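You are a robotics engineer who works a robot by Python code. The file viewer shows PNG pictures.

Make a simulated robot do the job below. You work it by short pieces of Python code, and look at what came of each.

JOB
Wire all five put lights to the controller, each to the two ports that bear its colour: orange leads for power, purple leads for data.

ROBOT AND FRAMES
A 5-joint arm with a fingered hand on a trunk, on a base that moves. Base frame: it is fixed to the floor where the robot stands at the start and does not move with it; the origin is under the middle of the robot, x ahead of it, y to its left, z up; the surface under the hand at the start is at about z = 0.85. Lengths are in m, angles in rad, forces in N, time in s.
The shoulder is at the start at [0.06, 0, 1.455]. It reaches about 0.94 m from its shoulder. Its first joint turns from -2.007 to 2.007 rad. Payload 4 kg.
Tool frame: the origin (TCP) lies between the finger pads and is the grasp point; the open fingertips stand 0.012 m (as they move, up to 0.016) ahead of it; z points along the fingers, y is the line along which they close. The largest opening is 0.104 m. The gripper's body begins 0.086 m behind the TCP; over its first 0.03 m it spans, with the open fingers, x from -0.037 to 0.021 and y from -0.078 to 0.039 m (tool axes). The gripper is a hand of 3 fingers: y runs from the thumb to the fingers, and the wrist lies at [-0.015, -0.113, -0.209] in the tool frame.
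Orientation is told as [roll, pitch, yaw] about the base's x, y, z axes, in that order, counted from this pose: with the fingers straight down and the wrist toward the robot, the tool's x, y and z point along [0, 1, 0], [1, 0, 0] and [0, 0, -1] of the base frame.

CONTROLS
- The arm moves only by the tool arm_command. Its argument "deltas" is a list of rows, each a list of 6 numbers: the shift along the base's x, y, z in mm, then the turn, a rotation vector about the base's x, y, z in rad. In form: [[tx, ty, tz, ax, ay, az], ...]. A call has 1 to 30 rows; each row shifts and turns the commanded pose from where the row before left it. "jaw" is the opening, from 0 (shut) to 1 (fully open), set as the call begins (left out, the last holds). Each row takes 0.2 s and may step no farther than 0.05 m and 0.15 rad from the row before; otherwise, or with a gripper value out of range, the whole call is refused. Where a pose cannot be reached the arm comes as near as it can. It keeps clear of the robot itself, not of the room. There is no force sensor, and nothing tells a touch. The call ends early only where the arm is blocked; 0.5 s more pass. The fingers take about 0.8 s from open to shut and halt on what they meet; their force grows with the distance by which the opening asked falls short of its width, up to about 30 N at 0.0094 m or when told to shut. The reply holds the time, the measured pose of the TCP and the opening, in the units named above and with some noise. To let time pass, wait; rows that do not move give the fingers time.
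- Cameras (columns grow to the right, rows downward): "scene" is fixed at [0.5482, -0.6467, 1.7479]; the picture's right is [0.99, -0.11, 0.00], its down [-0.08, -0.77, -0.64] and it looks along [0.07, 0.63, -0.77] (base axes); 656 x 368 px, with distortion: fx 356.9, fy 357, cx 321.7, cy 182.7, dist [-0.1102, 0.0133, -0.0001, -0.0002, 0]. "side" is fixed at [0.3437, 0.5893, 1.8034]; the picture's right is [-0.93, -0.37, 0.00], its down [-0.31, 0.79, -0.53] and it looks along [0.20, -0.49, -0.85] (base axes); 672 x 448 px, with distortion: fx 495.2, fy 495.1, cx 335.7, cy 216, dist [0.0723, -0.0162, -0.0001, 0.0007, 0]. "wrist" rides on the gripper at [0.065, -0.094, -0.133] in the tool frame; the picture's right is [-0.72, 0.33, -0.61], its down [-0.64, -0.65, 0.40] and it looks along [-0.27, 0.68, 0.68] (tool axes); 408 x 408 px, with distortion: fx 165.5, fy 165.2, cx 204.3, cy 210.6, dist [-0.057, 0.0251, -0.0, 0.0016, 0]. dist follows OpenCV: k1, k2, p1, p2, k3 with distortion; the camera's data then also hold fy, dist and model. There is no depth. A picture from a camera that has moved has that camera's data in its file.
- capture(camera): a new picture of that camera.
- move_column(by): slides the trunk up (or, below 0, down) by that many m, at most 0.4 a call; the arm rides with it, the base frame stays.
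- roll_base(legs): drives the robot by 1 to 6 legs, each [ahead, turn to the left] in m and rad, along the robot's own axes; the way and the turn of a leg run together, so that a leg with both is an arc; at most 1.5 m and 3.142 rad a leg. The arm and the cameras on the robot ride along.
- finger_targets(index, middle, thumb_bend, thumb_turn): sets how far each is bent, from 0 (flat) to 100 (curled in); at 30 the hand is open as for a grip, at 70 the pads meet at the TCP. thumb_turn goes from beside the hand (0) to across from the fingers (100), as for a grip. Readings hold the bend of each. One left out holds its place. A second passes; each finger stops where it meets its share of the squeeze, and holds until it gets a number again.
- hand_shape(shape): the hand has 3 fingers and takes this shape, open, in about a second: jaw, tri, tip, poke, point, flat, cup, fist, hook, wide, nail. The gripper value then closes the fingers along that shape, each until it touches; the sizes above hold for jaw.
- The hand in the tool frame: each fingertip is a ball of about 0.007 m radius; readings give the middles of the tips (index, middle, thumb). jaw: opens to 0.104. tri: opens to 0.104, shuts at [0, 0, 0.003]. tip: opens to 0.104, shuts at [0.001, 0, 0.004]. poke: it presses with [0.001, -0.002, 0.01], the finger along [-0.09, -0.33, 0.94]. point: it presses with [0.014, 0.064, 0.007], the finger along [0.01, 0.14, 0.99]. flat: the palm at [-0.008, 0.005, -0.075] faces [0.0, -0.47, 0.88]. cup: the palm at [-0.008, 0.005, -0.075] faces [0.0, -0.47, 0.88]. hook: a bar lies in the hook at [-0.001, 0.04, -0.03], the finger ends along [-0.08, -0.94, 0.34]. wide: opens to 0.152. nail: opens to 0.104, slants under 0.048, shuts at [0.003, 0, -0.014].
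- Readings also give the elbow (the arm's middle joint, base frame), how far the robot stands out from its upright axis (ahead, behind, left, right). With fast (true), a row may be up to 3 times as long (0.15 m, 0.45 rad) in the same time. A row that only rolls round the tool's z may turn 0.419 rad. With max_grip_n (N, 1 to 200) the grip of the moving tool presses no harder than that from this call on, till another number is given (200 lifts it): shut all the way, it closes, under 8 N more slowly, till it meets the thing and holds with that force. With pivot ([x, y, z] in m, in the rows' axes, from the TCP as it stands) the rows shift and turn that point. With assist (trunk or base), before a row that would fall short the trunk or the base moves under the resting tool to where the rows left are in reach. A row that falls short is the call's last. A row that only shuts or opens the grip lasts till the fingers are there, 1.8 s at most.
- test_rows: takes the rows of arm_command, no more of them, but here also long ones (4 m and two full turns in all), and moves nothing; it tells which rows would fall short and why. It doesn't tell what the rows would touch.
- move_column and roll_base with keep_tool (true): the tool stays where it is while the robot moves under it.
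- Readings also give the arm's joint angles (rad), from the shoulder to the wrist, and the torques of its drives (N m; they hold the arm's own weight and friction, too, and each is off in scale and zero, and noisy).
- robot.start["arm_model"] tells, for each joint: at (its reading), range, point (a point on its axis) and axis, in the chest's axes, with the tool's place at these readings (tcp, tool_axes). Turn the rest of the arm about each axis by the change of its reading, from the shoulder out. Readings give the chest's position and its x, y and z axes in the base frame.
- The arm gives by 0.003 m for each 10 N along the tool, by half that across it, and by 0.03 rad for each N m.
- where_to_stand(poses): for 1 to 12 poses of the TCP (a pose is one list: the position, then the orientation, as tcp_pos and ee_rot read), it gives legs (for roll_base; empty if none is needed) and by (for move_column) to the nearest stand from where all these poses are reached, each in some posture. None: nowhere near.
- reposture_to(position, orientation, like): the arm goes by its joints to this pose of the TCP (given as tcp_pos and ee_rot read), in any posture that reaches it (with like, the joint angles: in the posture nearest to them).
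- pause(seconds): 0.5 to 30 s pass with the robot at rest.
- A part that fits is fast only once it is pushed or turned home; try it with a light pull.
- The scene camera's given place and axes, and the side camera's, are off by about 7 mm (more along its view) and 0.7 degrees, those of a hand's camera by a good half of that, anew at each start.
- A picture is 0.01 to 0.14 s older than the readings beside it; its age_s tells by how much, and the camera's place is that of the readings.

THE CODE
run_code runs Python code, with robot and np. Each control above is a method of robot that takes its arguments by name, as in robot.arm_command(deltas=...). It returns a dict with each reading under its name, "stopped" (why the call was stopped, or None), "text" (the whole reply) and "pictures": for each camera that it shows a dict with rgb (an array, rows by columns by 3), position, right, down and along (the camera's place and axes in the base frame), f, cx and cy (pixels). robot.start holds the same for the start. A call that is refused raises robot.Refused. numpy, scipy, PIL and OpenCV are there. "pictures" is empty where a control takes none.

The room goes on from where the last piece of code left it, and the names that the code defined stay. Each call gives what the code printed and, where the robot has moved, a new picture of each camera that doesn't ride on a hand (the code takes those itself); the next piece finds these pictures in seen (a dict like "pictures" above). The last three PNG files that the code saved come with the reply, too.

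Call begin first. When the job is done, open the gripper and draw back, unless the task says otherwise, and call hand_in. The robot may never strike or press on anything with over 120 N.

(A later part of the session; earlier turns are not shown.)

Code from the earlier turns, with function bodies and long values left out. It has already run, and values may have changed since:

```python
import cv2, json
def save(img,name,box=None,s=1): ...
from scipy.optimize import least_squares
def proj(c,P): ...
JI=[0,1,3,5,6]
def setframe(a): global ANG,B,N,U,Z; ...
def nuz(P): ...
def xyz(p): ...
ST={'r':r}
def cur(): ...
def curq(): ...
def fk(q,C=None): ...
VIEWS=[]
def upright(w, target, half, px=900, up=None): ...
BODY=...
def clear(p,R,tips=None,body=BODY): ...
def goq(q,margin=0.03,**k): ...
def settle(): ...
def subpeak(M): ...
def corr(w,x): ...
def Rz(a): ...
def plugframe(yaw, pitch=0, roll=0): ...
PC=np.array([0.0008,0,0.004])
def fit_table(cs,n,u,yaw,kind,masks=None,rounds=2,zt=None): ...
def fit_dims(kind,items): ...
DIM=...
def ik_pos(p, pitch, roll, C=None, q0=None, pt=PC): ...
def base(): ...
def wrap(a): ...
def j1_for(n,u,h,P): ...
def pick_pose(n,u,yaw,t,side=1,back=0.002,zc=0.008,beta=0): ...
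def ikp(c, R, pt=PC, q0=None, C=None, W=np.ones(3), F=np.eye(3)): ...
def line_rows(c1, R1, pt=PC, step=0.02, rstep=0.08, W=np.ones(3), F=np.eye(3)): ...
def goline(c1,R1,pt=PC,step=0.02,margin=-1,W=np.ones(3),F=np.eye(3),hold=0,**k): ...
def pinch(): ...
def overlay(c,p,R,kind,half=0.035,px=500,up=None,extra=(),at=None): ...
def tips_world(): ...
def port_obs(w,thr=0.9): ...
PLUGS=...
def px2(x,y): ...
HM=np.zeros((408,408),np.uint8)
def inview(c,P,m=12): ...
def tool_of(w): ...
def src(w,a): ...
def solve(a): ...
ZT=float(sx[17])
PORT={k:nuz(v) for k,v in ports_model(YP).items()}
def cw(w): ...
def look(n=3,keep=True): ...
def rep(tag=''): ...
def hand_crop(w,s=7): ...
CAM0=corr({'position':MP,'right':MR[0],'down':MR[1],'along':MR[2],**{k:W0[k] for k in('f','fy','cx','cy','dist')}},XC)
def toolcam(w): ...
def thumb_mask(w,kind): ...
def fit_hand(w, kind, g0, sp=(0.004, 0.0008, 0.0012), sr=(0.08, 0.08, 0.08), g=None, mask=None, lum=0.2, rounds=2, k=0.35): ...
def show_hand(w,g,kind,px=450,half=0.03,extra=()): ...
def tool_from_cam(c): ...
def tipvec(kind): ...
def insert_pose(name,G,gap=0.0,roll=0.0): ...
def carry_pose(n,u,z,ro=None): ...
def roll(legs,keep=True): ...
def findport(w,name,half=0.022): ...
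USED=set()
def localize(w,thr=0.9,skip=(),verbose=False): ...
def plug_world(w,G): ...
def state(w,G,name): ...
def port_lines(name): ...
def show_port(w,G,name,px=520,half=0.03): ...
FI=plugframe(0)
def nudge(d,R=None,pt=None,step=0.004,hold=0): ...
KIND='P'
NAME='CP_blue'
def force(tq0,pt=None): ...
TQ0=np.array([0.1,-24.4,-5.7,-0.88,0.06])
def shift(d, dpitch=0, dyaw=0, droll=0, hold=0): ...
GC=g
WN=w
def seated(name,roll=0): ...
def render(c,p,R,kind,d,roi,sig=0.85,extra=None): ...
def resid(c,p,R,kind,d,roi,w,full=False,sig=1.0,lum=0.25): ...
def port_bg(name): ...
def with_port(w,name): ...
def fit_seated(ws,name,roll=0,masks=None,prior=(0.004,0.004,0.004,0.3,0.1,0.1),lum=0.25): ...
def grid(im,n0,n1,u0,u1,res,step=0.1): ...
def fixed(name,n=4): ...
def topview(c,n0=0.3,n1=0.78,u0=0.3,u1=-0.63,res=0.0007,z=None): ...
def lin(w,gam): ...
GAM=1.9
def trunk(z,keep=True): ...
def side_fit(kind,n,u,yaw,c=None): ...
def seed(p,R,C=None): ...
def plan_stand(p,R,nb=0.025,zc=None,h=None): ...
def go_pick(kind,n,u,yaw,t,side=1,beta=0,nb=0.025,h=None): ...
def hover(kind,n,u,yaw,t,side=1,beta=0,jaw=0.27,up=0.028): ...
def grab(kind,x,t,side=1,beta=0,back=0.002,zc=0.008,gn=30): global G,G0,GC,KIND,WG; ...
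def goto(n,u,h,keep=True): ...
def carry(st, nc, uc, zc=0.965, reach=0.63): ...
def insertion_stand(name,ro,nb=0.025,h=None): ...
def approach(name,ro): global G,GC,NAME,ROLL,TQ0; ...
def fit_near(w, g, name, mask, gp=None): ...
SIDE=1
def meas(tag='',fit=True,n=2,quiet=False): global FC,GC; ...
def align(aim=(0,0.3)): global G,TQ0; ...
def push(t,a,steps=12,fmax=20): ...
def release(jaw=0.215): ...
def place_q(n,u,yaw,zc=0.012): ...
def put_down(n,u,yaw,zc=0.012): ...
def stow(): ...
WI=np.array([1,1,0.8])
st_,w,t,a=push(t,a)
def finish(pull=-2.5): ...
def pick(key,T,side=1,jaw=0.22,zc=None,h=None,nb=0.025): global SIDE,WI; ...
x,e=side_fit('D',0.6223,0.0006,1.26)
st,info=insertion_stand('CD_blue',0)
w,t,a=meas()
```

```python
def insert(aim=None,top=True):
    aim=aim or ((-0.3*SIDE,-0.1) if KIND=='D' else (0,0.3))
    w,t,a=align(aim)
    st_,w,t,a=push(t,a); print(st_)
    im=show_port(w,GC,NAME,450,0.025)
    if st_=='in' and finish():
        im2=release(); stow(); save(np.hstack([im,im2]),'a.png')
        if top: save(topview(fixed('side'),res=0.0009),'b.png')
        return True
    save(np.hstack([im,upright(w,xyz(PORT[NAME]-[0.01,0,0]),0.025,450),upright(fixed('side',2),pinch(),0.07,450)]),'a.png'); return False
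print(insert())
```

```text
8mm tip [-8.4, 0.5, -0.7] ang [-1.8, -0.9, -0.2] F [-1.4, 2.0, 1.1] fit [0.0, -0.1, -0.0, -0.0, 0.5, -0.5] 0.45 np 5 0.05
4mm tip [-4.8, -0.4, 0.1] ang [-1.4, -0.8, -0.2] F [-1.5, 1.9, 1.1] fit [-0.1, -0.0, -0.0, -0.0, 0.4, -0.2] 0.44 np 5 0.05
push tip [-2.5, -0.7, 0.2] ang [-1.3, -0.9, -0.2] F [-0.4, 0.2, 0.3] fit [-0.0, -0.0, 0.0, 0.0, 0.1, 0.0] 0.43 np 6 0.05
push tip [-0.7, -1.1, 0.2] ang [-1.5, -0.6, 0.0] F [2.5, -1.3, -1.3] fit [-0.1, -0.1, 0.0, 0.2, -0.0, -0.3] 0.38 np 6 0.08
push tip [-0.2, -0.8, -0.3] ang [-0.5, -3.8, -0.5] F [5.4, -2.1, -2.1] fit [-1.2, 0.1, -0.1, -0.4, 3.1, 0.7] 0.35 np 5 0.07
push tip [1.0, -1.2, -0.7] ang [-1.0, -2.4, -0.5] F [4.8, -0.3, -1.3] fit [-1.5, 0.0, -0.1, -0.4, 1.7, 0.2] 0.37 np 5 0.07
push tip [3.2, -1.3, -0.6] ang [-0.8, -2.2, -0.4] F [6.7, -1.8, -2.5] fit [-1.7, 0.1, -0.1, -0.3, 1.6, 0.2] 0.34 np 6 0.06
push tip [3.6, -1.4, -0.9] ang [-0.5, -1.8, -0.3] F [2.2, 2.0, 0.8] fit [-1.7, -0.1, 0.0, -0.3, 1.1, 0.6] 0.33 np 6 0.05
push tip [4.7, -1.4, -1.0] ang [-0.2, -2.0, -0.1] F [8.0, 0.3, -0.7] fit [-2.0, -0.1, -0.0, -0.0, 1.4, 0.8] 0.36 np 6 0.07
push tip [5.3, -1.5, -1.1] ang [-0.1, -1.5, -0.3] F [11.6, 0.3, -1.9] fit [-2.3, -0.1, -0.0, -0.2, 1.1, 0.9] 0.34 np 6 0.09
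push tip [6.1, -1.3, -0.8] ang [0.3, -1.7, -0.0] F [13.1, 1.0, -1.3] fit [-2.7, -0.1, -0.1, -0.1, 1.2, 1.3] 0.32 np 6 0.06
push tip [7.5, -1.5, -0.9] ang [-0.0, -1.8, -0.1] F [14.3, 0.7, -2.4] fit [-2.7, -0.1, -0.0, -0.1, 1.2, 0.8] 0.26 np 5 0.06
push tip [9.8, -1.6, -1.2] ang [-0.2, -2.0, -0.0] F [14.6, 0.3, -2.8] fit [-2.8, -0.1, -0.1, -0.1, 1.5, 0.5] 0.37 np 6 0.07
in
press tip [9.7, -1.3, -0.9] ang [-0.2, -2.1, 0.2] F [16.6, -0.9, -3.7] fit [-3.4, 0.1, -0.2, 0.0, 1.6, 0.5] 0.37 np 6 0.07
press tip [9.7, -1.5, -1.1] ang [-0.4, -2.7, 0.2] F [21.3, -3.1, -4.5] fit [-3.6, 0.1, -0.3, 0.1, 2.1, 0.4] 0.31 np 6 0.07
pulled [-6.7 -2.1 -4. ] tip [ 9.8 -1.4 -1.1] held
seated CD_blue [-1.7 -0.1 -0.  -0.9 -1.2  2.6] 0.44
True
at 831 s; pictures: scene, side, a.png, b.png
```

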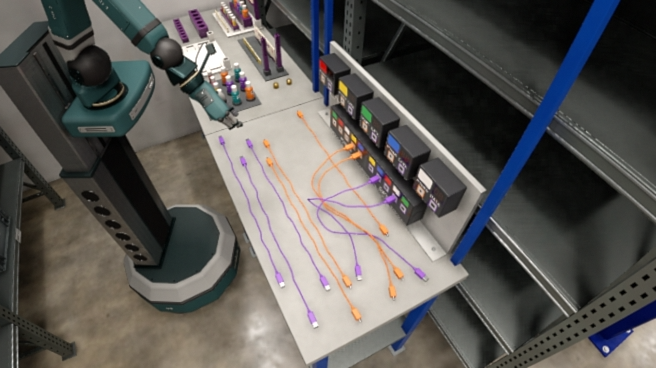

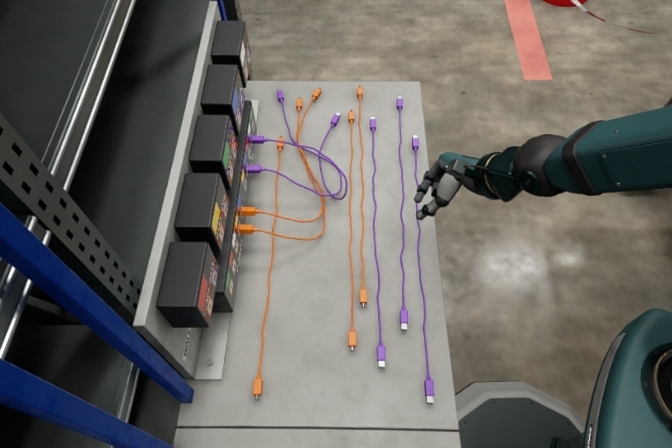

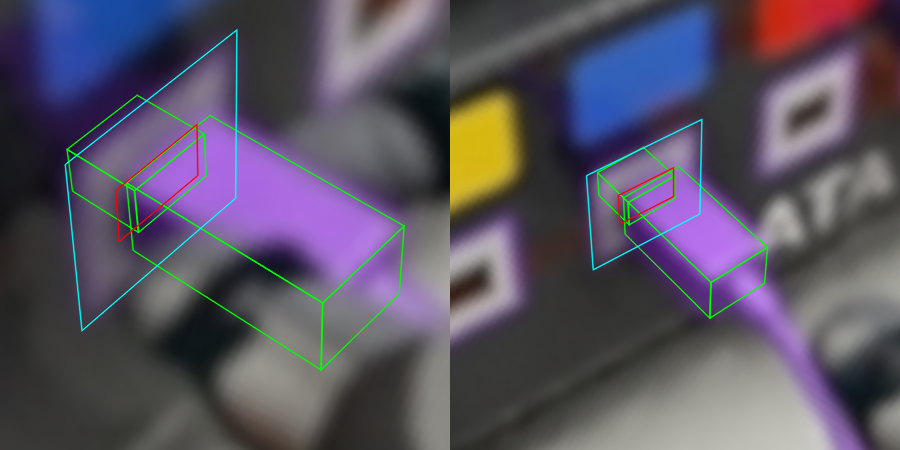

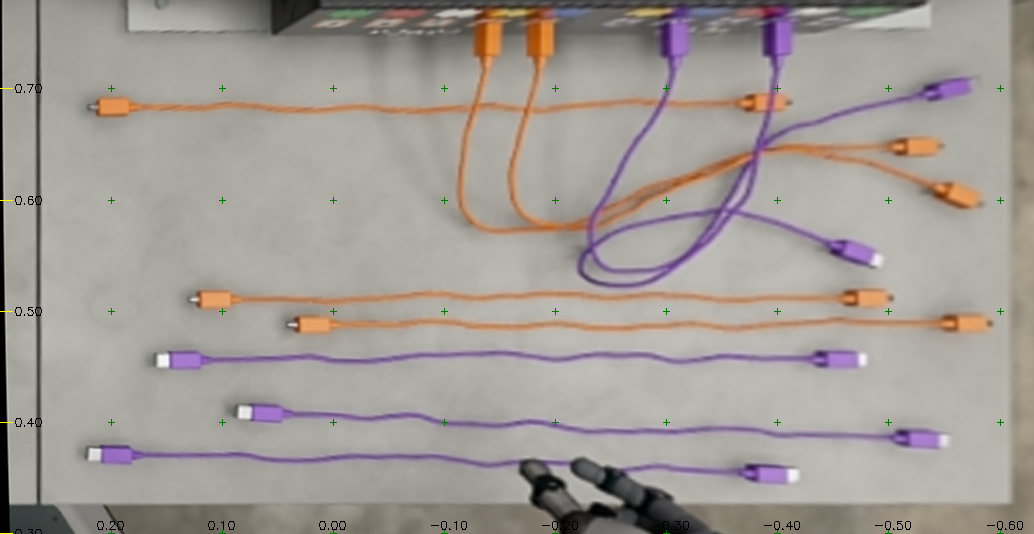

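```python
x,e=side_fit('P',0.684,0.196,np.pi/2); print(x,e); PLUGS['o1L']=('P',x[0],x[1],np.degrees(x[2]))
pick('o1L',np.radians(43),nb=0.03)
goline(pinch()+[0,0,-0.022],cur()[1]); 
goline(pinch()+xyz([0,-0.09,0]),cur()[1],step=0.01); settle()
save(topview(fixed('side'),res=0.0009),'b.png')
```

```text
[0.6836 0.1994 1.5803] 0.284407148095791
stand [ 0.03  -0.437  0.45 ] {'psi': np.float64(42.7), 'd': np.float64(0.664), 'reach': np.float64(0.701)}
Traceback (most recent call last):
  File "code61", line 3, in <module>
    pick('o1L',np.radians(43),nb=0.03)
    ~~~~^^^^^^^^^^^^^^^^^^^^^^^^^^^^^^
  File "code59", line 5, in pick
    go_pick(kind,n,u,y,T,side,h=h,nb=nb)
    ~~~~~~~^^^^^^^^^^^^^^^^^^^^^^^^^^^^^
  File "code45", line 26, in go_pick
    if info['reach']>0.685: raise RuntimeError('too far')
                            ^^^^^^^^^^^^^^^^^^^^^^^^^^^^^
RuntimeError: too far
at 831 s; pictures: none, as the robot has not moved
```

```python
trunk(1.17,keep=False)
pick('o1L',np.radians(42.5),nb=0.03,h=0.15)
goline(pinch()+[0,0,-0.022],cur()[1]); 
goline(pinch()+xyz([0,-0.09,0]),cur()[1],step=0.01); settle()
save(topview(fixed('side'),res=0.0009),'b.png')
```

```text
stand [ 0.03  -0.409  0.15 ] {'psi': np.float64(42.4), 'd': np.float64(0.653), 'reach': np.float64(0.674)}
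base [ 0.025 -0.405  0.145]
too close (np.float64(-0.0249), 'lights', 5)
Traceback (most recent call last):
  File "code62", line 3, in <module>
    pick('o1L',np.radians(42.5),nb=0.03,h=0.15)
    ~~~~^^^^^^^^^^^^^^^^^^^^^^^^^^^^^^^^^^^^^^^
  File "code59", line 6, in pick
    x,e,w=hover(kind,n,u,y,T,side,jaw=jaw); im0=overlay(w,xyz([x[0],x[1],ZT+0.006]),plugframe(x[2]),kind,0.04,400)
          ~~~~~^^^^^^^^^^^^^^^^^^^^^^^^^^^
  File "code45", line 36, in hover
    assert goq(q,margin=0.015,jaw=jaw) is not None
           ^^^^^^^^^^^^^^^^^^^^^^^^^^^^^^^^^^^^^^^
AssertionError
at 845 s; pictures: scene, side
```

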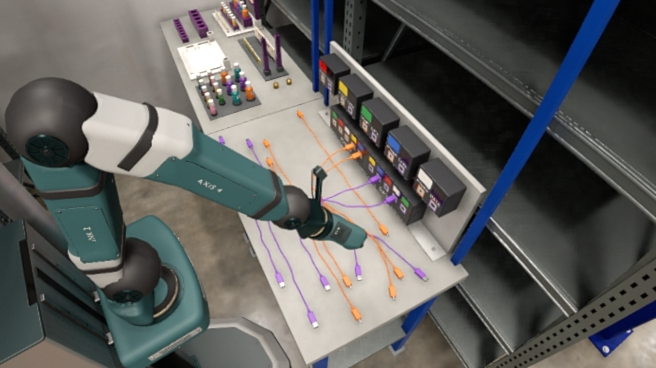

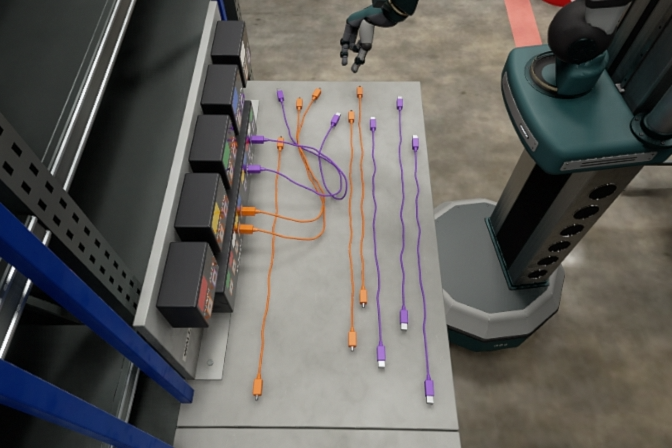

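```python
def goq2(q,margin=0.015,**k):
    q0=curq()
    if abs(q0[0]-q[0])>0.25 and q0[2]>2.2:
        v=q0.copy(); v[0]=q[0]; v[4]=q[4]
        if goq(v,margin=margin,**k) is None: return None
    return goq(q,margin=margin,**k)
def hover(kind,n,u,yaw,t,side=1,beta=0,jaw=0.27,up=0.028,off=None):
    p,R=pick_pose(n,u,yaw,t,side,beta=beta); F=plugframe(yaw); c=p+R@PC
    if off is None: off=-0.035*F[:,0] if side>0 else OFF2[0]*F[:,0]+OFF2[1]*F[:,1]
    if np.linalg.norm(pinch()-c)>0.08:
        q,e,er=seed(p+off+[0,0,0.09]-N*max(0,n-0.64),R); assert e<0.002
        assert goq2(q,margin=0.012,jaw=jaw) is not None
    goline(c+off+[0,0,up],R,jaw=jaw); w=look()
    x,e=fit_table([lin(w,GAM)],n,u,yaw,kind,masks=[HM.astype(np.float32)],rounds=3); print('hover fit',x[:2],np.degrees(x[2]).round(1),round(e,2))
    return x,e,w
pick('o1L',np.radians(42.5),nb=0.03,h=0.15)
goline(pinch()+[0,0,-0.022],cur()[1]); 
goline(pinch()+xyz([-0.003,-0.08,0]),cur()[1],step=0.01,margin=-0.003); settle()
save(topview(fixed('side'),res=0.0009),'b.png')
```

```text
stand [ 0.03  -0.409  0.15 ] {'psi': np.float64(42.4), 'd': np.float64(0.653), 'reach': np.float64(0.674)}
base [ 0.025 -0.405  0.145]
hover fit [0.6857 0.1986] 89.9 0.26
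down [-0.3  1.   0.3] dtq [-0.4  3.   0.5  0.4 -0.1] rot err [-0.  -0.3  0.5]
closed pinch [0.6836 0.1989 0.8591] w 0.0099 tips [0.0002, 0.01, 0.0022] [0.0019, -0.0135, 0.002] tq [  0.18 -24.84  -5.83  -0.74  -0.02]
closed fit [-1.9  0.7] -0.6 0.33
G0 vs pinch [ 1.   1.3 -2. ]
lifted pinch [0.6846 0.1959 0.8886] w 0.0108 tips [0.0022, 0.0114, 0.0037] [0.0019, -0.0137, 0.0031] tq [ -0.25 -25.68  -6.62  -1.07   0.16]
lift fit [ 0.6 -0.  -0.  -0.6 -0.5  1.7] 0.36
at 866 s; pictures: scene, side, a.png, b.png
```

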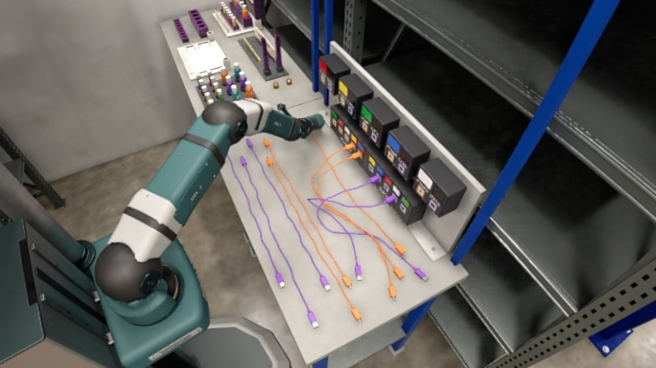

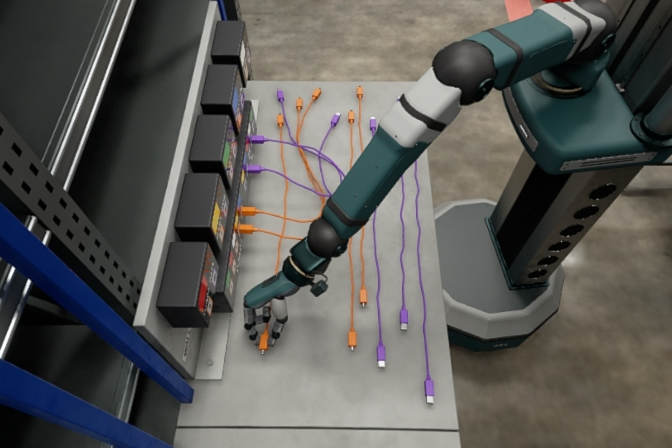

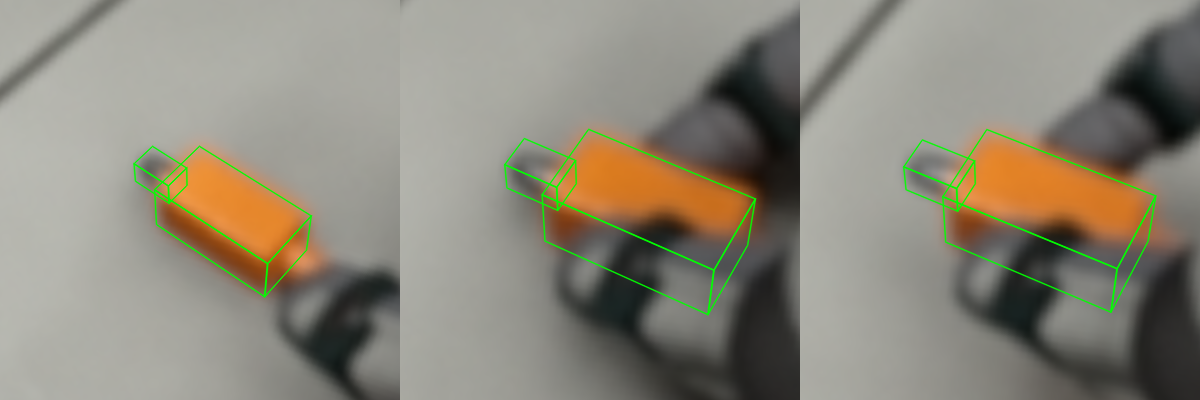

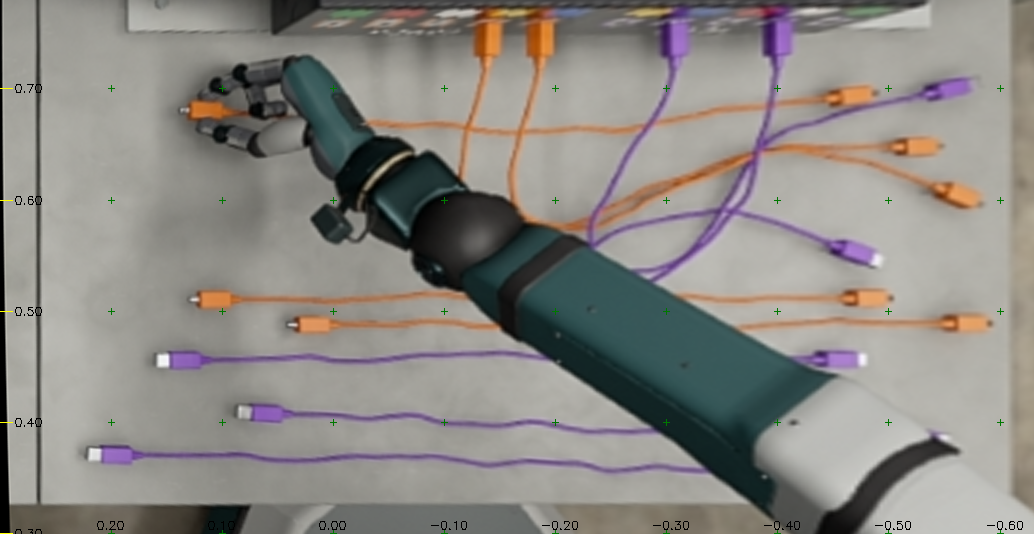

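```python
goline(xyz([0.64,0.07,0.90]),cur()[1]); goline(xyz([0.57,0.0,0.945]),cur()[1])
RO=np.radians(18); st,info=insertion_stand('CP_white',RO); assert info['reach']<0.682
carry(st,0.52,-0.02,zc=0.955)
approach('CP_white',RO); w,t,a=meas()
save(show_port(w,GC,NAME,400,0.04),'b.png')
```

```text
insert stand [ 0.025  0.397 -0.45 ] {'psi': np.float64(-36.7), 'd': np.float64(0.612), 'reach': np.float64(0.616)} (np.float64(0.0155), 'ctrl', 10)
carry -0.02 -0.018 -0.016
base [ 0.027  0.397 -0.461] t 942.7
 tip [-23.3, -2.4, 3.3] ang [-4.8, 8.9, 17.7] F [-0.1, -0.6, -0.3] fit [0.2, -0.1, 0.0, 0.5, -10.2, -2.0] 0.54 np 5 0.11
at 950 s; pictures: scene, side, b.png
```

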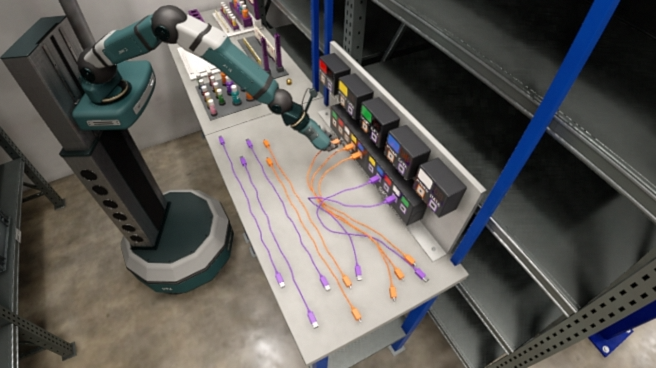

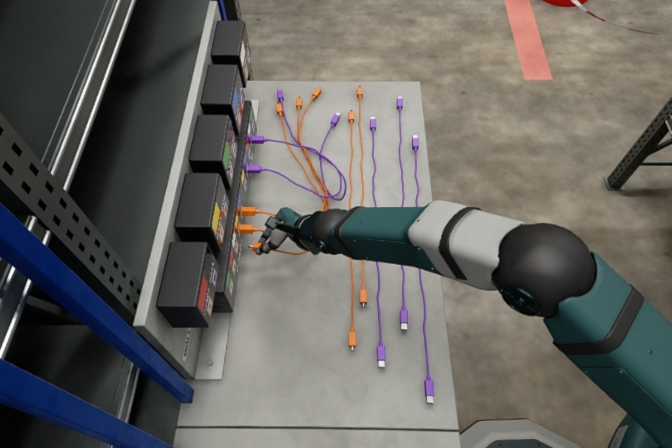

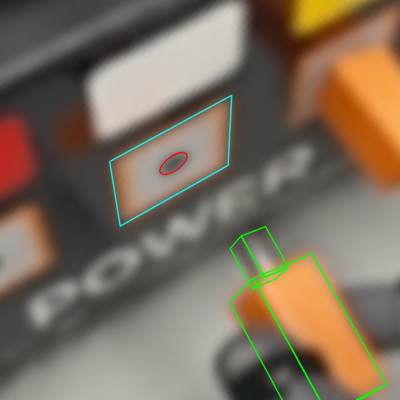

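```python
w,t,a=meas(); G=GC
def check_insert(name,G,ro):
    p,R,pt=insert_pose(name,G,-DIM[name[1]]['tl']-0.004,ro); q,e,er=ikp(p+R@pt,R,pt,W=WI,F=FI); pq,Rq=fk(q)
    print('final q',q,'err',round(e,4),np.degrees(er).round(1),'clear',clear(pq,Rq,tips=[]),'cam n',nuz(pq+Rq@CAM0['position']))
check_insert(NAME,G,RO)
save(np.hstack([show_hand(w,GC,KIND,400),upright(fixed('side'),pinch(),0.1,400),upright(fixed('scene'),pinch(),0.15,400)]),'a.png')
```

```text
tip [-23.3, -2.4, 3.5] ang [-4.7, 9.5, 17.5] F [0.1, -0.1, 0.1] fit [0.2, -0.2, -0.0, 0.3, -10.7, -1.7] 0.57 np 5 0.11
final q [0.1697 1.1745 0.9064 0.5078 1.1947] err 0.0 [ 3.  -0.1  0.1] clear (np.float64(0.0008), 'lights', 6) cam n [ 0.7208 -0.0212  1.1045]
at 950 s; pictures: scene, side, a.png
```

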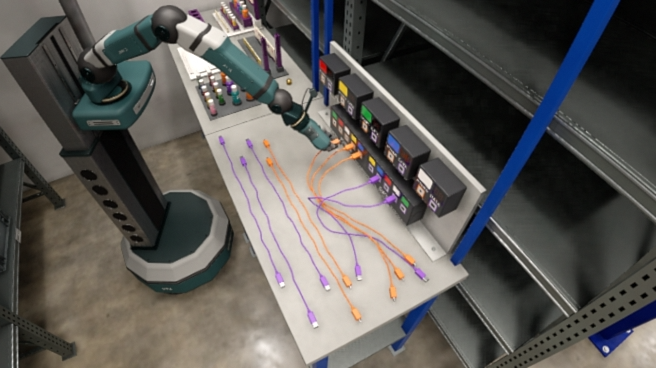

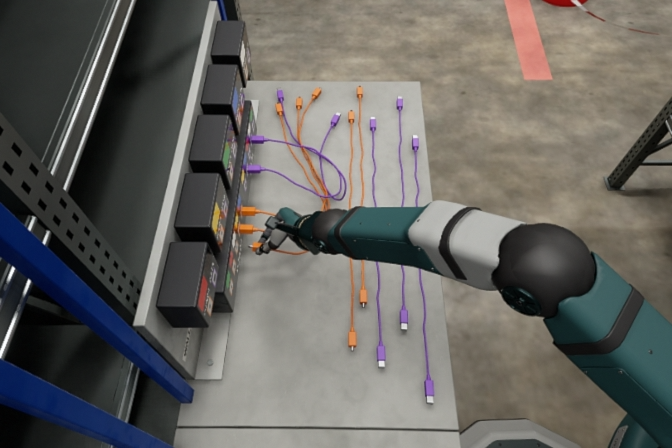

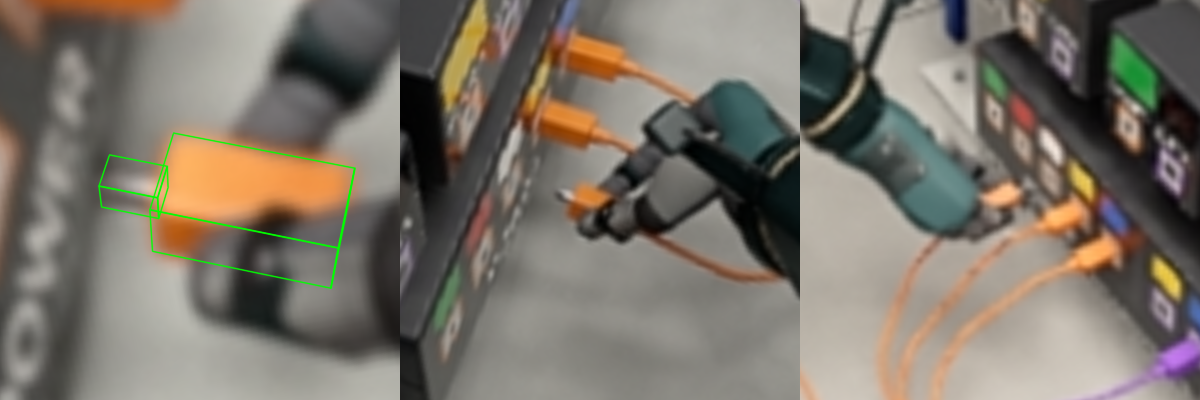

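```python
BODY[6]=([0.067,-0.099,-0.138],0.021)
def align(aim=(0,0.3),ang=(0,0)):
    global G,TQ0
    w,t,a=meas('far',quiet=True); G=GC
    dr=-a[2] if KIND=='D' else 0
    shift([-9-t[0],aim[0]-t[1],aim[1]-t[2]],dpitch=ang[1]-a[1],dyaw=ang[0]-a[0],droll=dr); w,t,a=meas('8mm'); tq=[np.array(ST['r']['joint torques'])[JI]]
    big=max(abs(ang[1]-a[1]),abs(ang[0]-a[0]))>2.5
    shift([-4.5-t[0],aim[0]-t[1],aim[1]-t[2]],dpitch=0.6*(ang[1]-a[1])*big,dyaw=0.6*(ang[0]-a[0])*big); w,t,a=meas('4mm'); tq.append(np.array(ST['r']['joint torques'])[JI])
    for i in range(3):
        if max(abs(aim[0]-t[1]),abs(aim[1]-t[2]))<0.45: break
        shift([min(0.7,-3-t[0]),0.8*(aim[0]-t[1]),0.8*(aim[1]-t[2])]); w,t,a=meas('adj'); tq.append(np.array(ST['r']['joint torques'])[JI])
    TQ0=np.mean(tq,0); G=GC; print('clear',clear(*cur(),tips=[]))
    return w,t,a
def insert(aim=None,top=True,ang=(0,0)):
    aim=aim or ((-0.9*SIDE,-0.5) if KIND=='D' else (0,0.3))
    w,t,a=align(aim,ang)
    st_,w,t,a=push(t,a); print(st_,clear(*cur(),tips=[]))
    im=show_port(w,GC,NAME,400,0.025)
    if st_=='in' and finish():
        im2=release(); stow(); save(np.hstack([im,cv2.resize(im2,(400,400))]),'a.png')
        if top: save(topview(fixed('side'),res=0.0009),'b.png')
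        return True
    save(np.hstack([im,upright(w,xyz(PORT[NAME]-[0.01,0,0]),0.025,400),upright(fixed('side',2),pinch(),0.07,400)]),'a.png'); return False
print(insert(ang=(-2,3.5)))
```

```text
8mm tip [-9.2, -0.2, 1.6] ang [-2.9, 5.1, 20.5] F [-1.8, 0.9, 2.7] fit [-0.1, 0.2, -0.2, -0.1, -1.7, -0.0] 0.44 np 3 0.12
4mm tip [-4.6, 0.1, -0.2] ang [-2.7, 4.7, 20.6] F [-2.0, 1.4, 3.0] fit [-0.2, 0.2, -0.1, -0.0, -1.2, -0.0] 0.42 np 3 0.15
adj tip [-6.5, -0.3, 0.7] ang [-2.6, 5.6, 20.9] F [-2.0, 1.2, 2.3] fit [-0.1, 0.2, -0.1, 0.2, -2.0, 0.4] 0.41 np 1 0
clear (np.float64(0.0338), 'lights', 6)
push tip [-2.1, 0.5, 0.6] ang [-2.3, 5.9, 21.3] F [0.2, -0.3, -0.4] fit [-0.0, 0.0, -0.1, 0.3, -0.2, 0.3] 0.37 np 3 0.18
push tip [0.6, -0.1, 0.7] ang [-6.1, 6.9, 20.8] F [1.2, 0.5, 0.1] fit [0.8, 0.9, -0.7, -0.6, -2.4, -3.0] 0.48 np 3 0.15
push tip [-0.5, -0.1, 0.8] ang [-4.5, 7.6, 20.8] F [2.9, 0.2, -0.3] fit [-0.2, 0.9, -0.5, -0.4, -2.5, -1.1] 0.47 np 1 0
push tip [2.2, -0.4, 1.3] ang [-4.4, 7.7, 20.8] F [4.6, 0.6, 0.9] fit [-0.4, 0.8, -0.5, -0.5, -2.6, -0.9] 0.54 np 3 0.23
push tip [1.6, -0.1, 0.4] ang [-2.4, 4.8, 20.5] F [5.9, 1.3, 0.9] fit [-1.0, 0.8, -0.6, -0.6, 0.8, -0.1] 0.52 np 1 0
push tip [3.5, -0.2, 1.0] ang [0.1, 3.9, 20.3] F [8.0, 0.7, 0.7] fit [-1.8, 0.9, -0.5, -0.6, 2.4, 1.9] 0.58 np 3 0.2
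push tip [2.1, 0.5, 0.3] ang [1.0, 0.5, 20.7] F [10.2, 0.8, 0.8] fit [-2.1, 0.9, -0.6, -0.3, 5.8, 1.5] 0.59 np 1 0
push tip [7.1, 0.3, 1.8] ang [1.2, 4.0, 20.7] F [8.0, 1.6, 3.0] fit [-1.9, 0.9, -0.5, -0.2, 2.6, 2.9] 0.81 np 3 0.19
in (np.float64(0.0194), 'lights', 6)
press tip [7.5, -0.4, 1.6] ang [0.1, 3.1, 21.3] F [10.7, -0.3, 2.0] fit [-1.3, 0.6, -0.4, 0.2, 3.0, 1.5] 0.87 np 1 0
press tip [7.3, -0.5, 1.4] ang [0.1, 3.5, 21.3] F [14.4, -2.3, 0.7] fit [-1.8, 0.7, -0.4, 0.2, 2.6, 1.6] 0.93 np 1 0
pulled [-4.1 -0.9  2.8] tip [7.5 0.1 1.5] held
seated CP_white [-1.1 -0.1 -0.   3.1  2.5 -1.4] 0.73
True
at 979 s; pictures: scene, side, a.png, b.png
```

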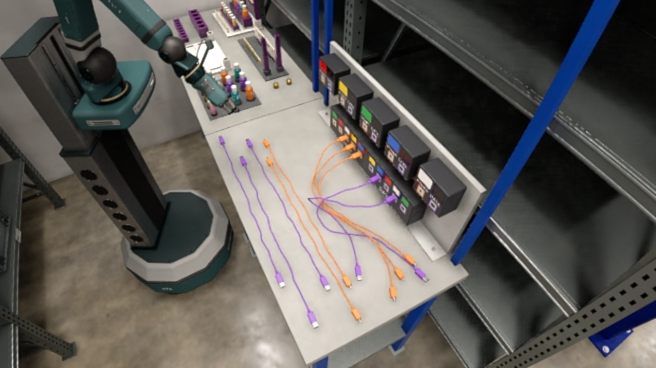

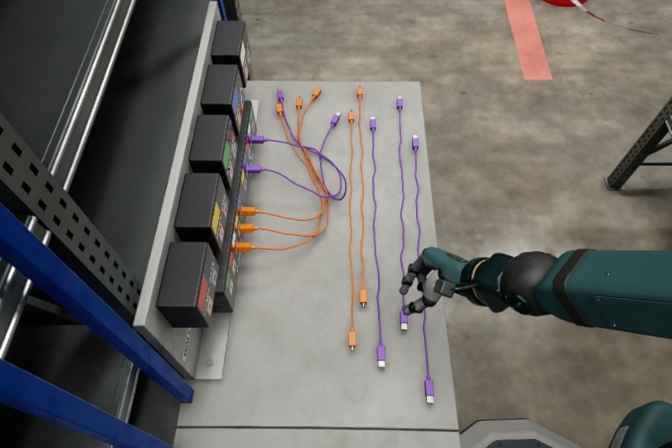

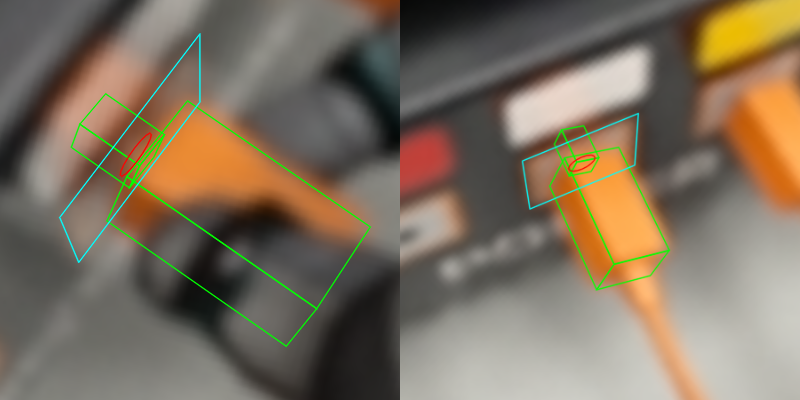

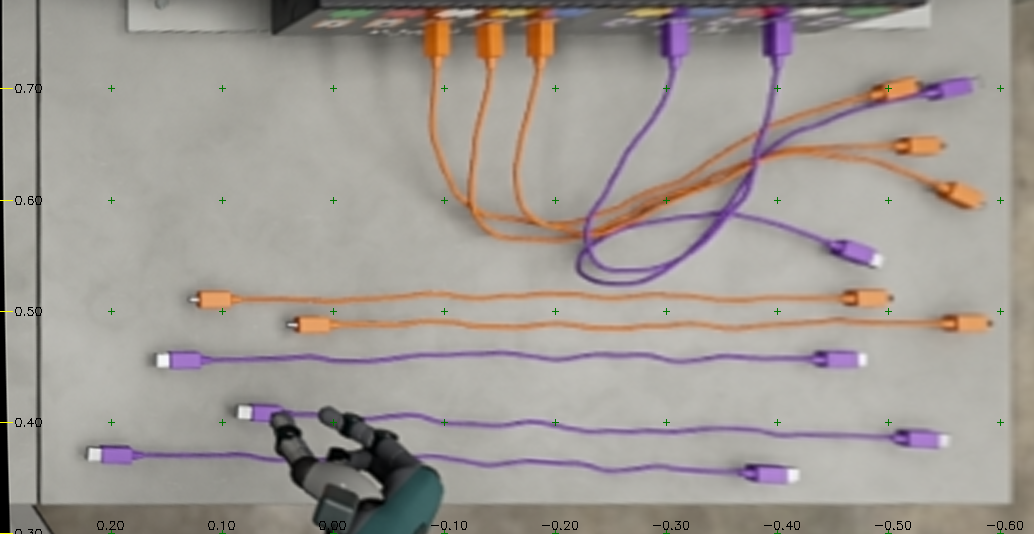

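```python
_used=set(USED); USED=set(); CL=[]
for w0 in VIEWS[:30]:
    w,k,e=localize(cw(w0))
    if k>=5 and e<0.2: CL.append(w)
USED=_used; print(len(CL))
OU0,OU1,OZ0,OZ1,ORES=0.18,-0.53,0.87,1.125,0.0005; NP=PORT['CP_red'][0]
us=np.arange(OU0,OU1,-ORES); zs=np.arange(OZ1,OZ0,-ORES); X,Y=np.meshgrid(us,zs); PP=xyz(np.c_[np.full(X.size,NP),X.ravel(),Y.ravel()])
HMD=cv2.dilate(HM,np.ones((15,15),np.uint8)).astype(np.float32); acc=0; ws=0
for w in CL:
    d=PP-w['position']; L=np.linalg.norm(d,axis=1); dep=d@w['along']; uv=proj(w,PP); uv[dep<0.45*L]=-50
    uv=uv.reshape(X.shape+(2,)).astype(np.float32)
    I=cv2.remap(np.asarray(w['rgb'],np.float32),uv[...,0],uv[...,1],cv2.INTER_CUBIC); m=cv2.remap(1-HMD,uv[...,0],uv[...,1],cv2.INTER_LINEAR)
    m=cv2.GaussianBlur(cv2.erode(m,np.ones((15,15),np.uint8)),(0,0),4)
    q_=((d@N)/L/dep**2/(dep/L)).reshape(X.shape); wt=m*(np.abs(q_)/20)**3
    acc=acc+I*wt[...,None]; ws=ws+wt
ORTHO=(acc/np.maximum(ws,1e-9)[...,None]).astype(np.float32); save(np.clip(ORTHO,0,255),'a.png')
```

```text
25
at 979 s; pictures: a.png
```

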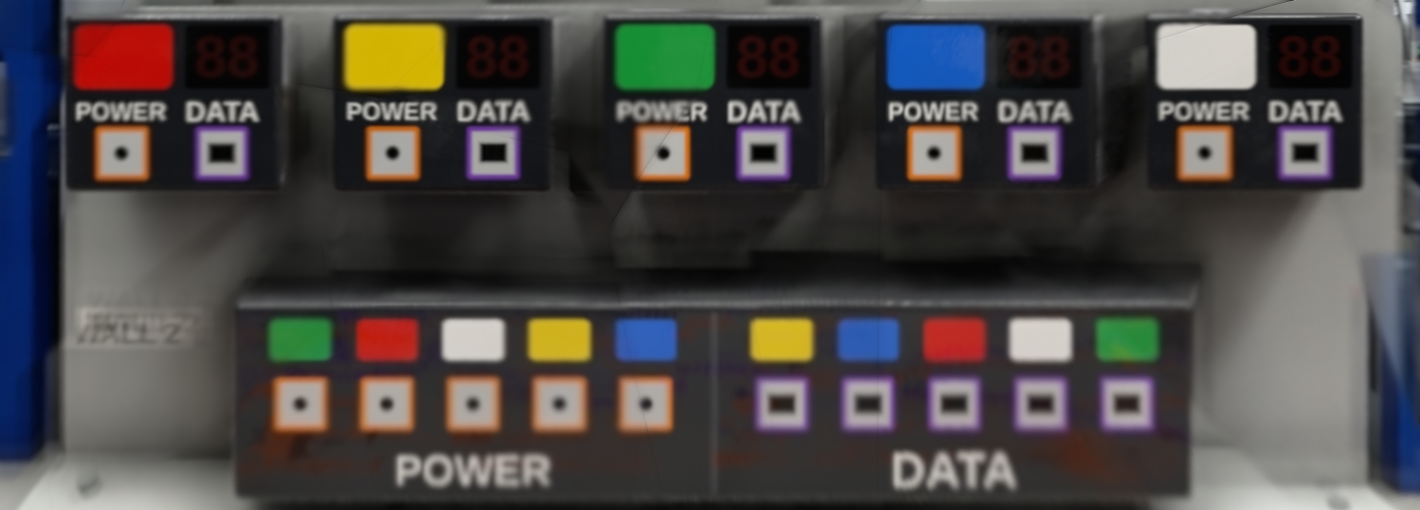

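```python
LM={}
def addlm(k,x,y,hw,hh): LM[k]=(np.array([NP,OU0-x*ORES,OZ1-y*ORES]),ORTHO[y-hh-10:y+hh+11,x-hw-10:x+hw+11].copy(),hw,hh)
for i,x_ in enumerate([300,387,473,560,646,782,868,954,1041,1127]): addlm('cl%d'%i,x_,340,39,28)
addlm('tP',473,470,84,22); addlm('tD',954,470,68,22)
for i in range(5):
    addlm('ll%d'%i,123+round(270.8*i),57,55,37); addlm('lp%d'%i,121+round(270.8*i),110,48,13); addlm('ld%d'%i,222+round(270.8*i),110,40,13)
def findlm(w,k,s=10):
    c,Tm,hw,hh=LM[k]; X,Y=np.meshgrid(np.arange(-hw-s,hw+s+1)*ORES,np.arange(-hh-s,hh+s+1)*ORES)
    P=xyz(c); d=P-w['position']
    if d@w['along']<0.45*np.linalg.norm(d) or abs(d@N)<0.12*np.linalg.norm(d): return None
    uv=proj(w,xyz(np.c_[np.full(X.size,c[0]),c[1]-X.ravel(),c[2]-Y.ravel()])).reshape(X.shape+(2,)).astype(np.float32)
    if uv[s:-s,s:-s].min()<0 or uv[s:-s,s:-s].max()>407: return None
    im=cv2.remap(np.asarray(w['rgb'],np.float32),uv[...,0],uv[...,1],cv2.INTER_CUBIC,borderMode=cv2.BORDER_REPLICATE)
    J=(proj(w,[P-U*0.001,P-Z*0.001])-proj(w,P)).T; Ji=np.linalg.inv(J); C=Ji@Ji.T/0.25
    ev,V=np.linalg.eigh(C); C=V@np.diag(np.maximum(ev-3,0.3))@V.T
    g=np.arange(-10,11); X2,Y2=np.meshgrid(g,g); Ci=np.linalg.inv(C); K=np.exp(-0.5*(Ci[0,0]*X2*X2+2*Ci[0,1]*X2*Y2+Ci[1,1]*Y2*Y2)); K/=K.sum()
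    T2=cv2.filter2D(Tm,-1,K.astype(np.float32))[10:-10,10:-10]
    M=cv2.matchTemplate(im,np.ascontiguousarray(T2),cv2.TM_CCOEFF_NORMED); i,j,sc=subpeak(M)
    return c+np.array([0,-(i-s)*ORES,-(j-s)*ORES]),sc
def localize(w,thr=0.9,skip=(),verbose=False):
    ob=[(o[0],PORT[o[0]],o[1],0.12) for o in port_obs(w,thr) if o[0] not in USED and o[0] not in skip]
    for k in LM:
        f=findlm(w,k)
        if f and f[1]>0.9: ob.append((k,LM[k][0],proj(w,xyz(f[0]))[0],0.2))
    if len(ob)<2: return w,len(ob),0
    P=xyz([o[1] for o in ob]); uv=np.array([o[2] for o in ob])
    sg=np.array([o[3] for o in ob])+0.0002*165/((P-w['position'])@w['along'])
    f=lambda x:np.r_[((proj(corr(w,x),P)-uv)/sg[:,None]).ravel(),x/[0.0007,0.0007,0.0007,0.002,0.002,0.002]]
    s=least_squares(f,np.zeros(6),loss='soft_l1',x_scale=0.001); w2=corr(w,s.x); e=proj(w2,P)-uv
    if verbose: print(s.x*1000,[(o[0],e[i].round(2).tolist()) for i,o in enumerate(ob)])
    return w2,len(ob),float(np.sqrt(np.mean(e**2)))
print(localize(WN,verbose=True)[1:])
trunk(1.21,keep=False)
x,e=side_fit('P',0.5115,0.106,np.pi/2); print(x,e); PLUGS['o6L']=('P',x[0],x[1],np.degrees(x[2]))
pick('o6L',np.radians(53),jaw=0.2)
RO=np.radians(12); st,info=insertion_stand('CP_red',RO); assert info['reach']<0.682
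goline(xyz([0.51,0.11,0.93]),cur()[1])
carry(st,0.48,0.02,zc=0.96)
approach('CP_red',RO); w,t,a=meas(); check_insert(NAME,GC,RO)
save(show_port(w,GC,NAME,400,0.04),'b.png')
```

```text
[ 0.0298  0.1376 -0.2169 -1.3596 -0.099   0.7431] [('LP_green', [-0.13, 0.23]), ('LD_green', [-0.12, -0.17]), ('CD_yellow', [-0.17, 0.46]), ('cl2', [0.1, -0.03]), ('cl3', [0.28, -0.16]), ('cl5', [-0.14, 0.37]), ('cl6', [-0.04, -0.53]), ('cl8', [0.15, -0.36]), ('tP', [0.03, 0.03]), ('ld2', [0.32, 0.0])]
(10, 0.24166326241850958)
[0.5106 0.1086 1.5852] 0.33055341296587004
stand [ 0.025 -0.451  0.45 ] {'psi': np.float64(47.5), 'd': np.float64(0.475), 'reach': np.float64(0.529)}
base [ 0.032 -0.45   0.486]
hover fit [0.5113 0.1066] 89.2 0.28
down [-0.8  1.6  1.5] dtq [ 0.7  0.1 -1.2 -0.1  0.1] rot err [0.5 0.7 1.6]
closed pinch [0.5097 0.1062 0.8605] w 0.005 tips [0.0014, 0.0099, 0.0035] [0.0, -0.0134, 0.0034] tq [  0.12 -21.65  -3.75  -1.09   0.12]
closed fit [-1.2  1.4] 4.1 0.42
G0 vs pinch [ 2.2  0.7 -4.3]
lifted pinch [0.5109 0.1051 0.8905] w 0.005 tips [0.0014, 0.0099, 0.0035] [0.0, -0.0134, 0.0034] tq [ -0.42 -20.59  -3.79  -1.09   0.01]
lift fit [-0.1  0.   0.  -0.9 -0.1 -0.8] 0.47
insert stand [ 0.025  0.468 -0.45 ] {'psi': np.float64(-38.3), 'd': np.float64(0.593), 'reach': np.float64(0.61)} (np.float64(0.0173), 'ctrl', 8)
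carry 0.014 0.017 0.02
base [ 0.028  0.468 -0.472] t 1080.4
 tip [-24.8, 1.5, 1.6] ang [-0.2, 1.8, 9.8] F [-0.8, 0.7, 0.6] fit [0.2, -0.2, 0.2, -0.5, -1.9, 0.2] 0.57 np 22 0.16
final q [ 0.1871  1.1959  1.155  -0.0819  1.3667] err 0.0 [ 1.3 -0.   0.1] clear (np.float64(0.0459), 'ctrl', 7) cam n [0.672  0.0459 1.0891]
at 1087 s; pictures: scene, side, a.png, b.png
```

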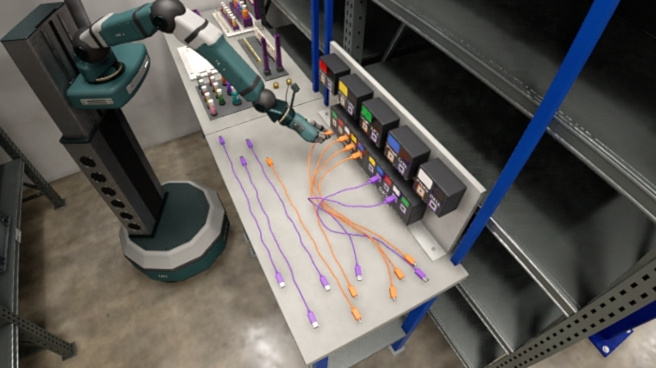

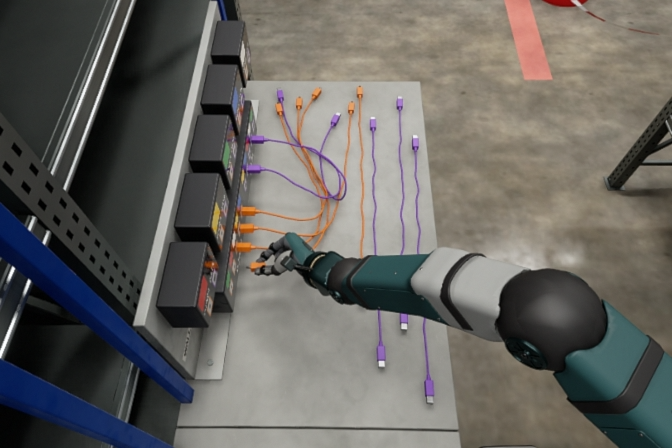

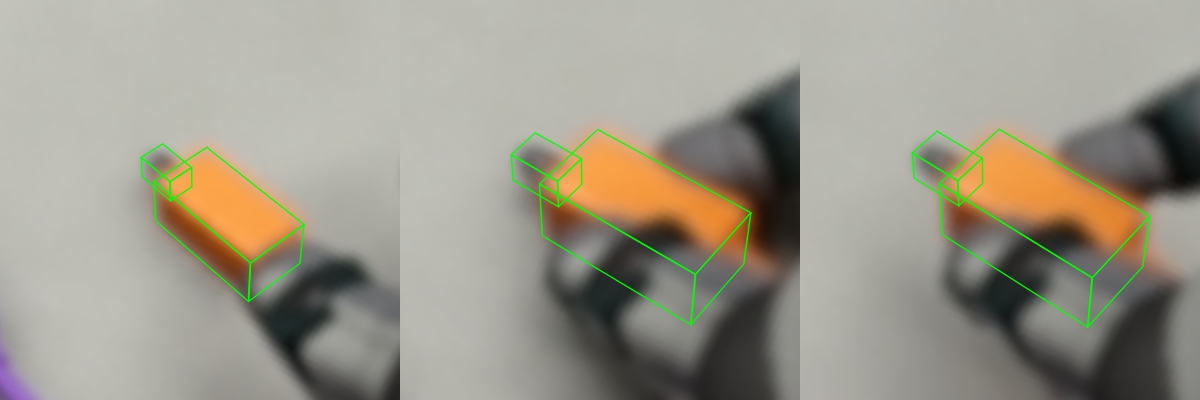

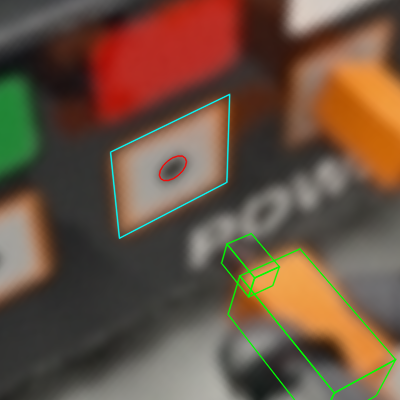

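```python
print(insert())
```

```text
8mm tip [-9.0, -1.0, 0.9] ang [0.4, 1.5, 10.6] F [0.6, -0.4, -0.4] fit [0.0, -0.0, -0.0, -0.4, -1.2, 0.5] 0.42 np 18 0.18
4mm tip [-4.0, -0.0, 0.5] ang [0.3, 0.9, 10.9] F [0.2, -0.6, -0.0] fit [-0.1, -0.0, 0.0, -0.6, -0.6, 0.3] 0.42 np 14 0.14
clear (np.float64(0.0636), 'ctrl', 7)
push tip [-2.2, 0.0, 0.2] ang [0.7, 1.4, 10.6] F [-1.2, 1.7, 0.9] fit [0.0, -0.1, -0.1, -0.3, -0.3, 0.4] 0.43 np 18 0.19
push tip [-0.5, -0.4, 1.0] ang [0.6, 2.0, 10.5] F [-0.0, 1.1, 0.0] fit [0.0, -0.1, 0.1, -0.6, -1.3, 0.5] 0.45 np 18 0.2
push tip [0.5, -0.4, 0.8] ang [0.7, 1.5, 10.8] F [1.0, 1.9, 0.9] fit [-0.2, -0.1, 0.0, -0.4, -0.8, 0.4] 0.41 np 18 0.2
push tip [1.6, -0.1, 1.0] ang [1.5, 1.2, 11.2] F [3.6, 2.4, 0.9] fit [-0.5, 0.0, -0.1, -0.3, -0.2, 1.3] 0.40 np 18 0.2
push tip [2.5, 0.0, 0.8] ang [1.8, -0.3, 11.5] F [4.2, 3.0, 1.7] fit [-0.7, 0.1, -0.1, 0.0, 1.4, 1.3] 0.37 np 4 0.21
push tip [3.3, 0.1, 0.9] ang [2.2, -0.0, 11.5] F [7.5, 2.3, 0.5] fit [-0.9, 0.1, -0.1, -0.1, 1.2, 1.7] 0.39 np 18 0.22
push tip [4.1, 0.1, 0.8] ang [2.0, 0.6, 11.7] F [10.3, 3.2, 0.0] fit [-1.1, 0.0, 0.0, -0.2, 0.6, 1.7] 0.40 np 15 0.2
push tip [6.7, 0.6, 1.1] ang [1.7, 0.4, 12.1] F [8.9, 3.0, -0.1] fit [-1.0, -0.0, 0.0, -0.1, 0.6, 1.4] 0.65 np 16 0.21
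push tip [7.9, 0.4, 0.8] ang [1.0, -0.0, 12.3] F [10.6, 4.5, 0.9] fit [-1.1, -0.1, 0.0, -0.0, 0.9, 0.7] 0.71 np 10 0.2
in (np.float64(0.0509), 'ctrl', 7)
press tip [8.1, 0.4, 0.7] ang [0.9, -0.2, 12.5] F [12.1, 4.3, 1.5] fit [-1.2, -0.0, 0.1, 0.2, 1.0, 0.6] 0.62 np 9 0.19
press tip [8.1, 0.6, 0.8] ang [0.8, -0.5, 13.1] F [13.7, 4.8, 2.2] fit [-1.4, -0.1, 0.1, 0.4, 1.2, 0.4] 0.73 np 14 0.19
pulled [-6.2  0.9  1.1] tip [ 8.2 -0.6  0.6] held
seated CP_red [-1.3 -0.3 -0.   1.   1.  -1.5] 0.49
True
at 1117 s; pictures: scene, side, a.png, b.png
```

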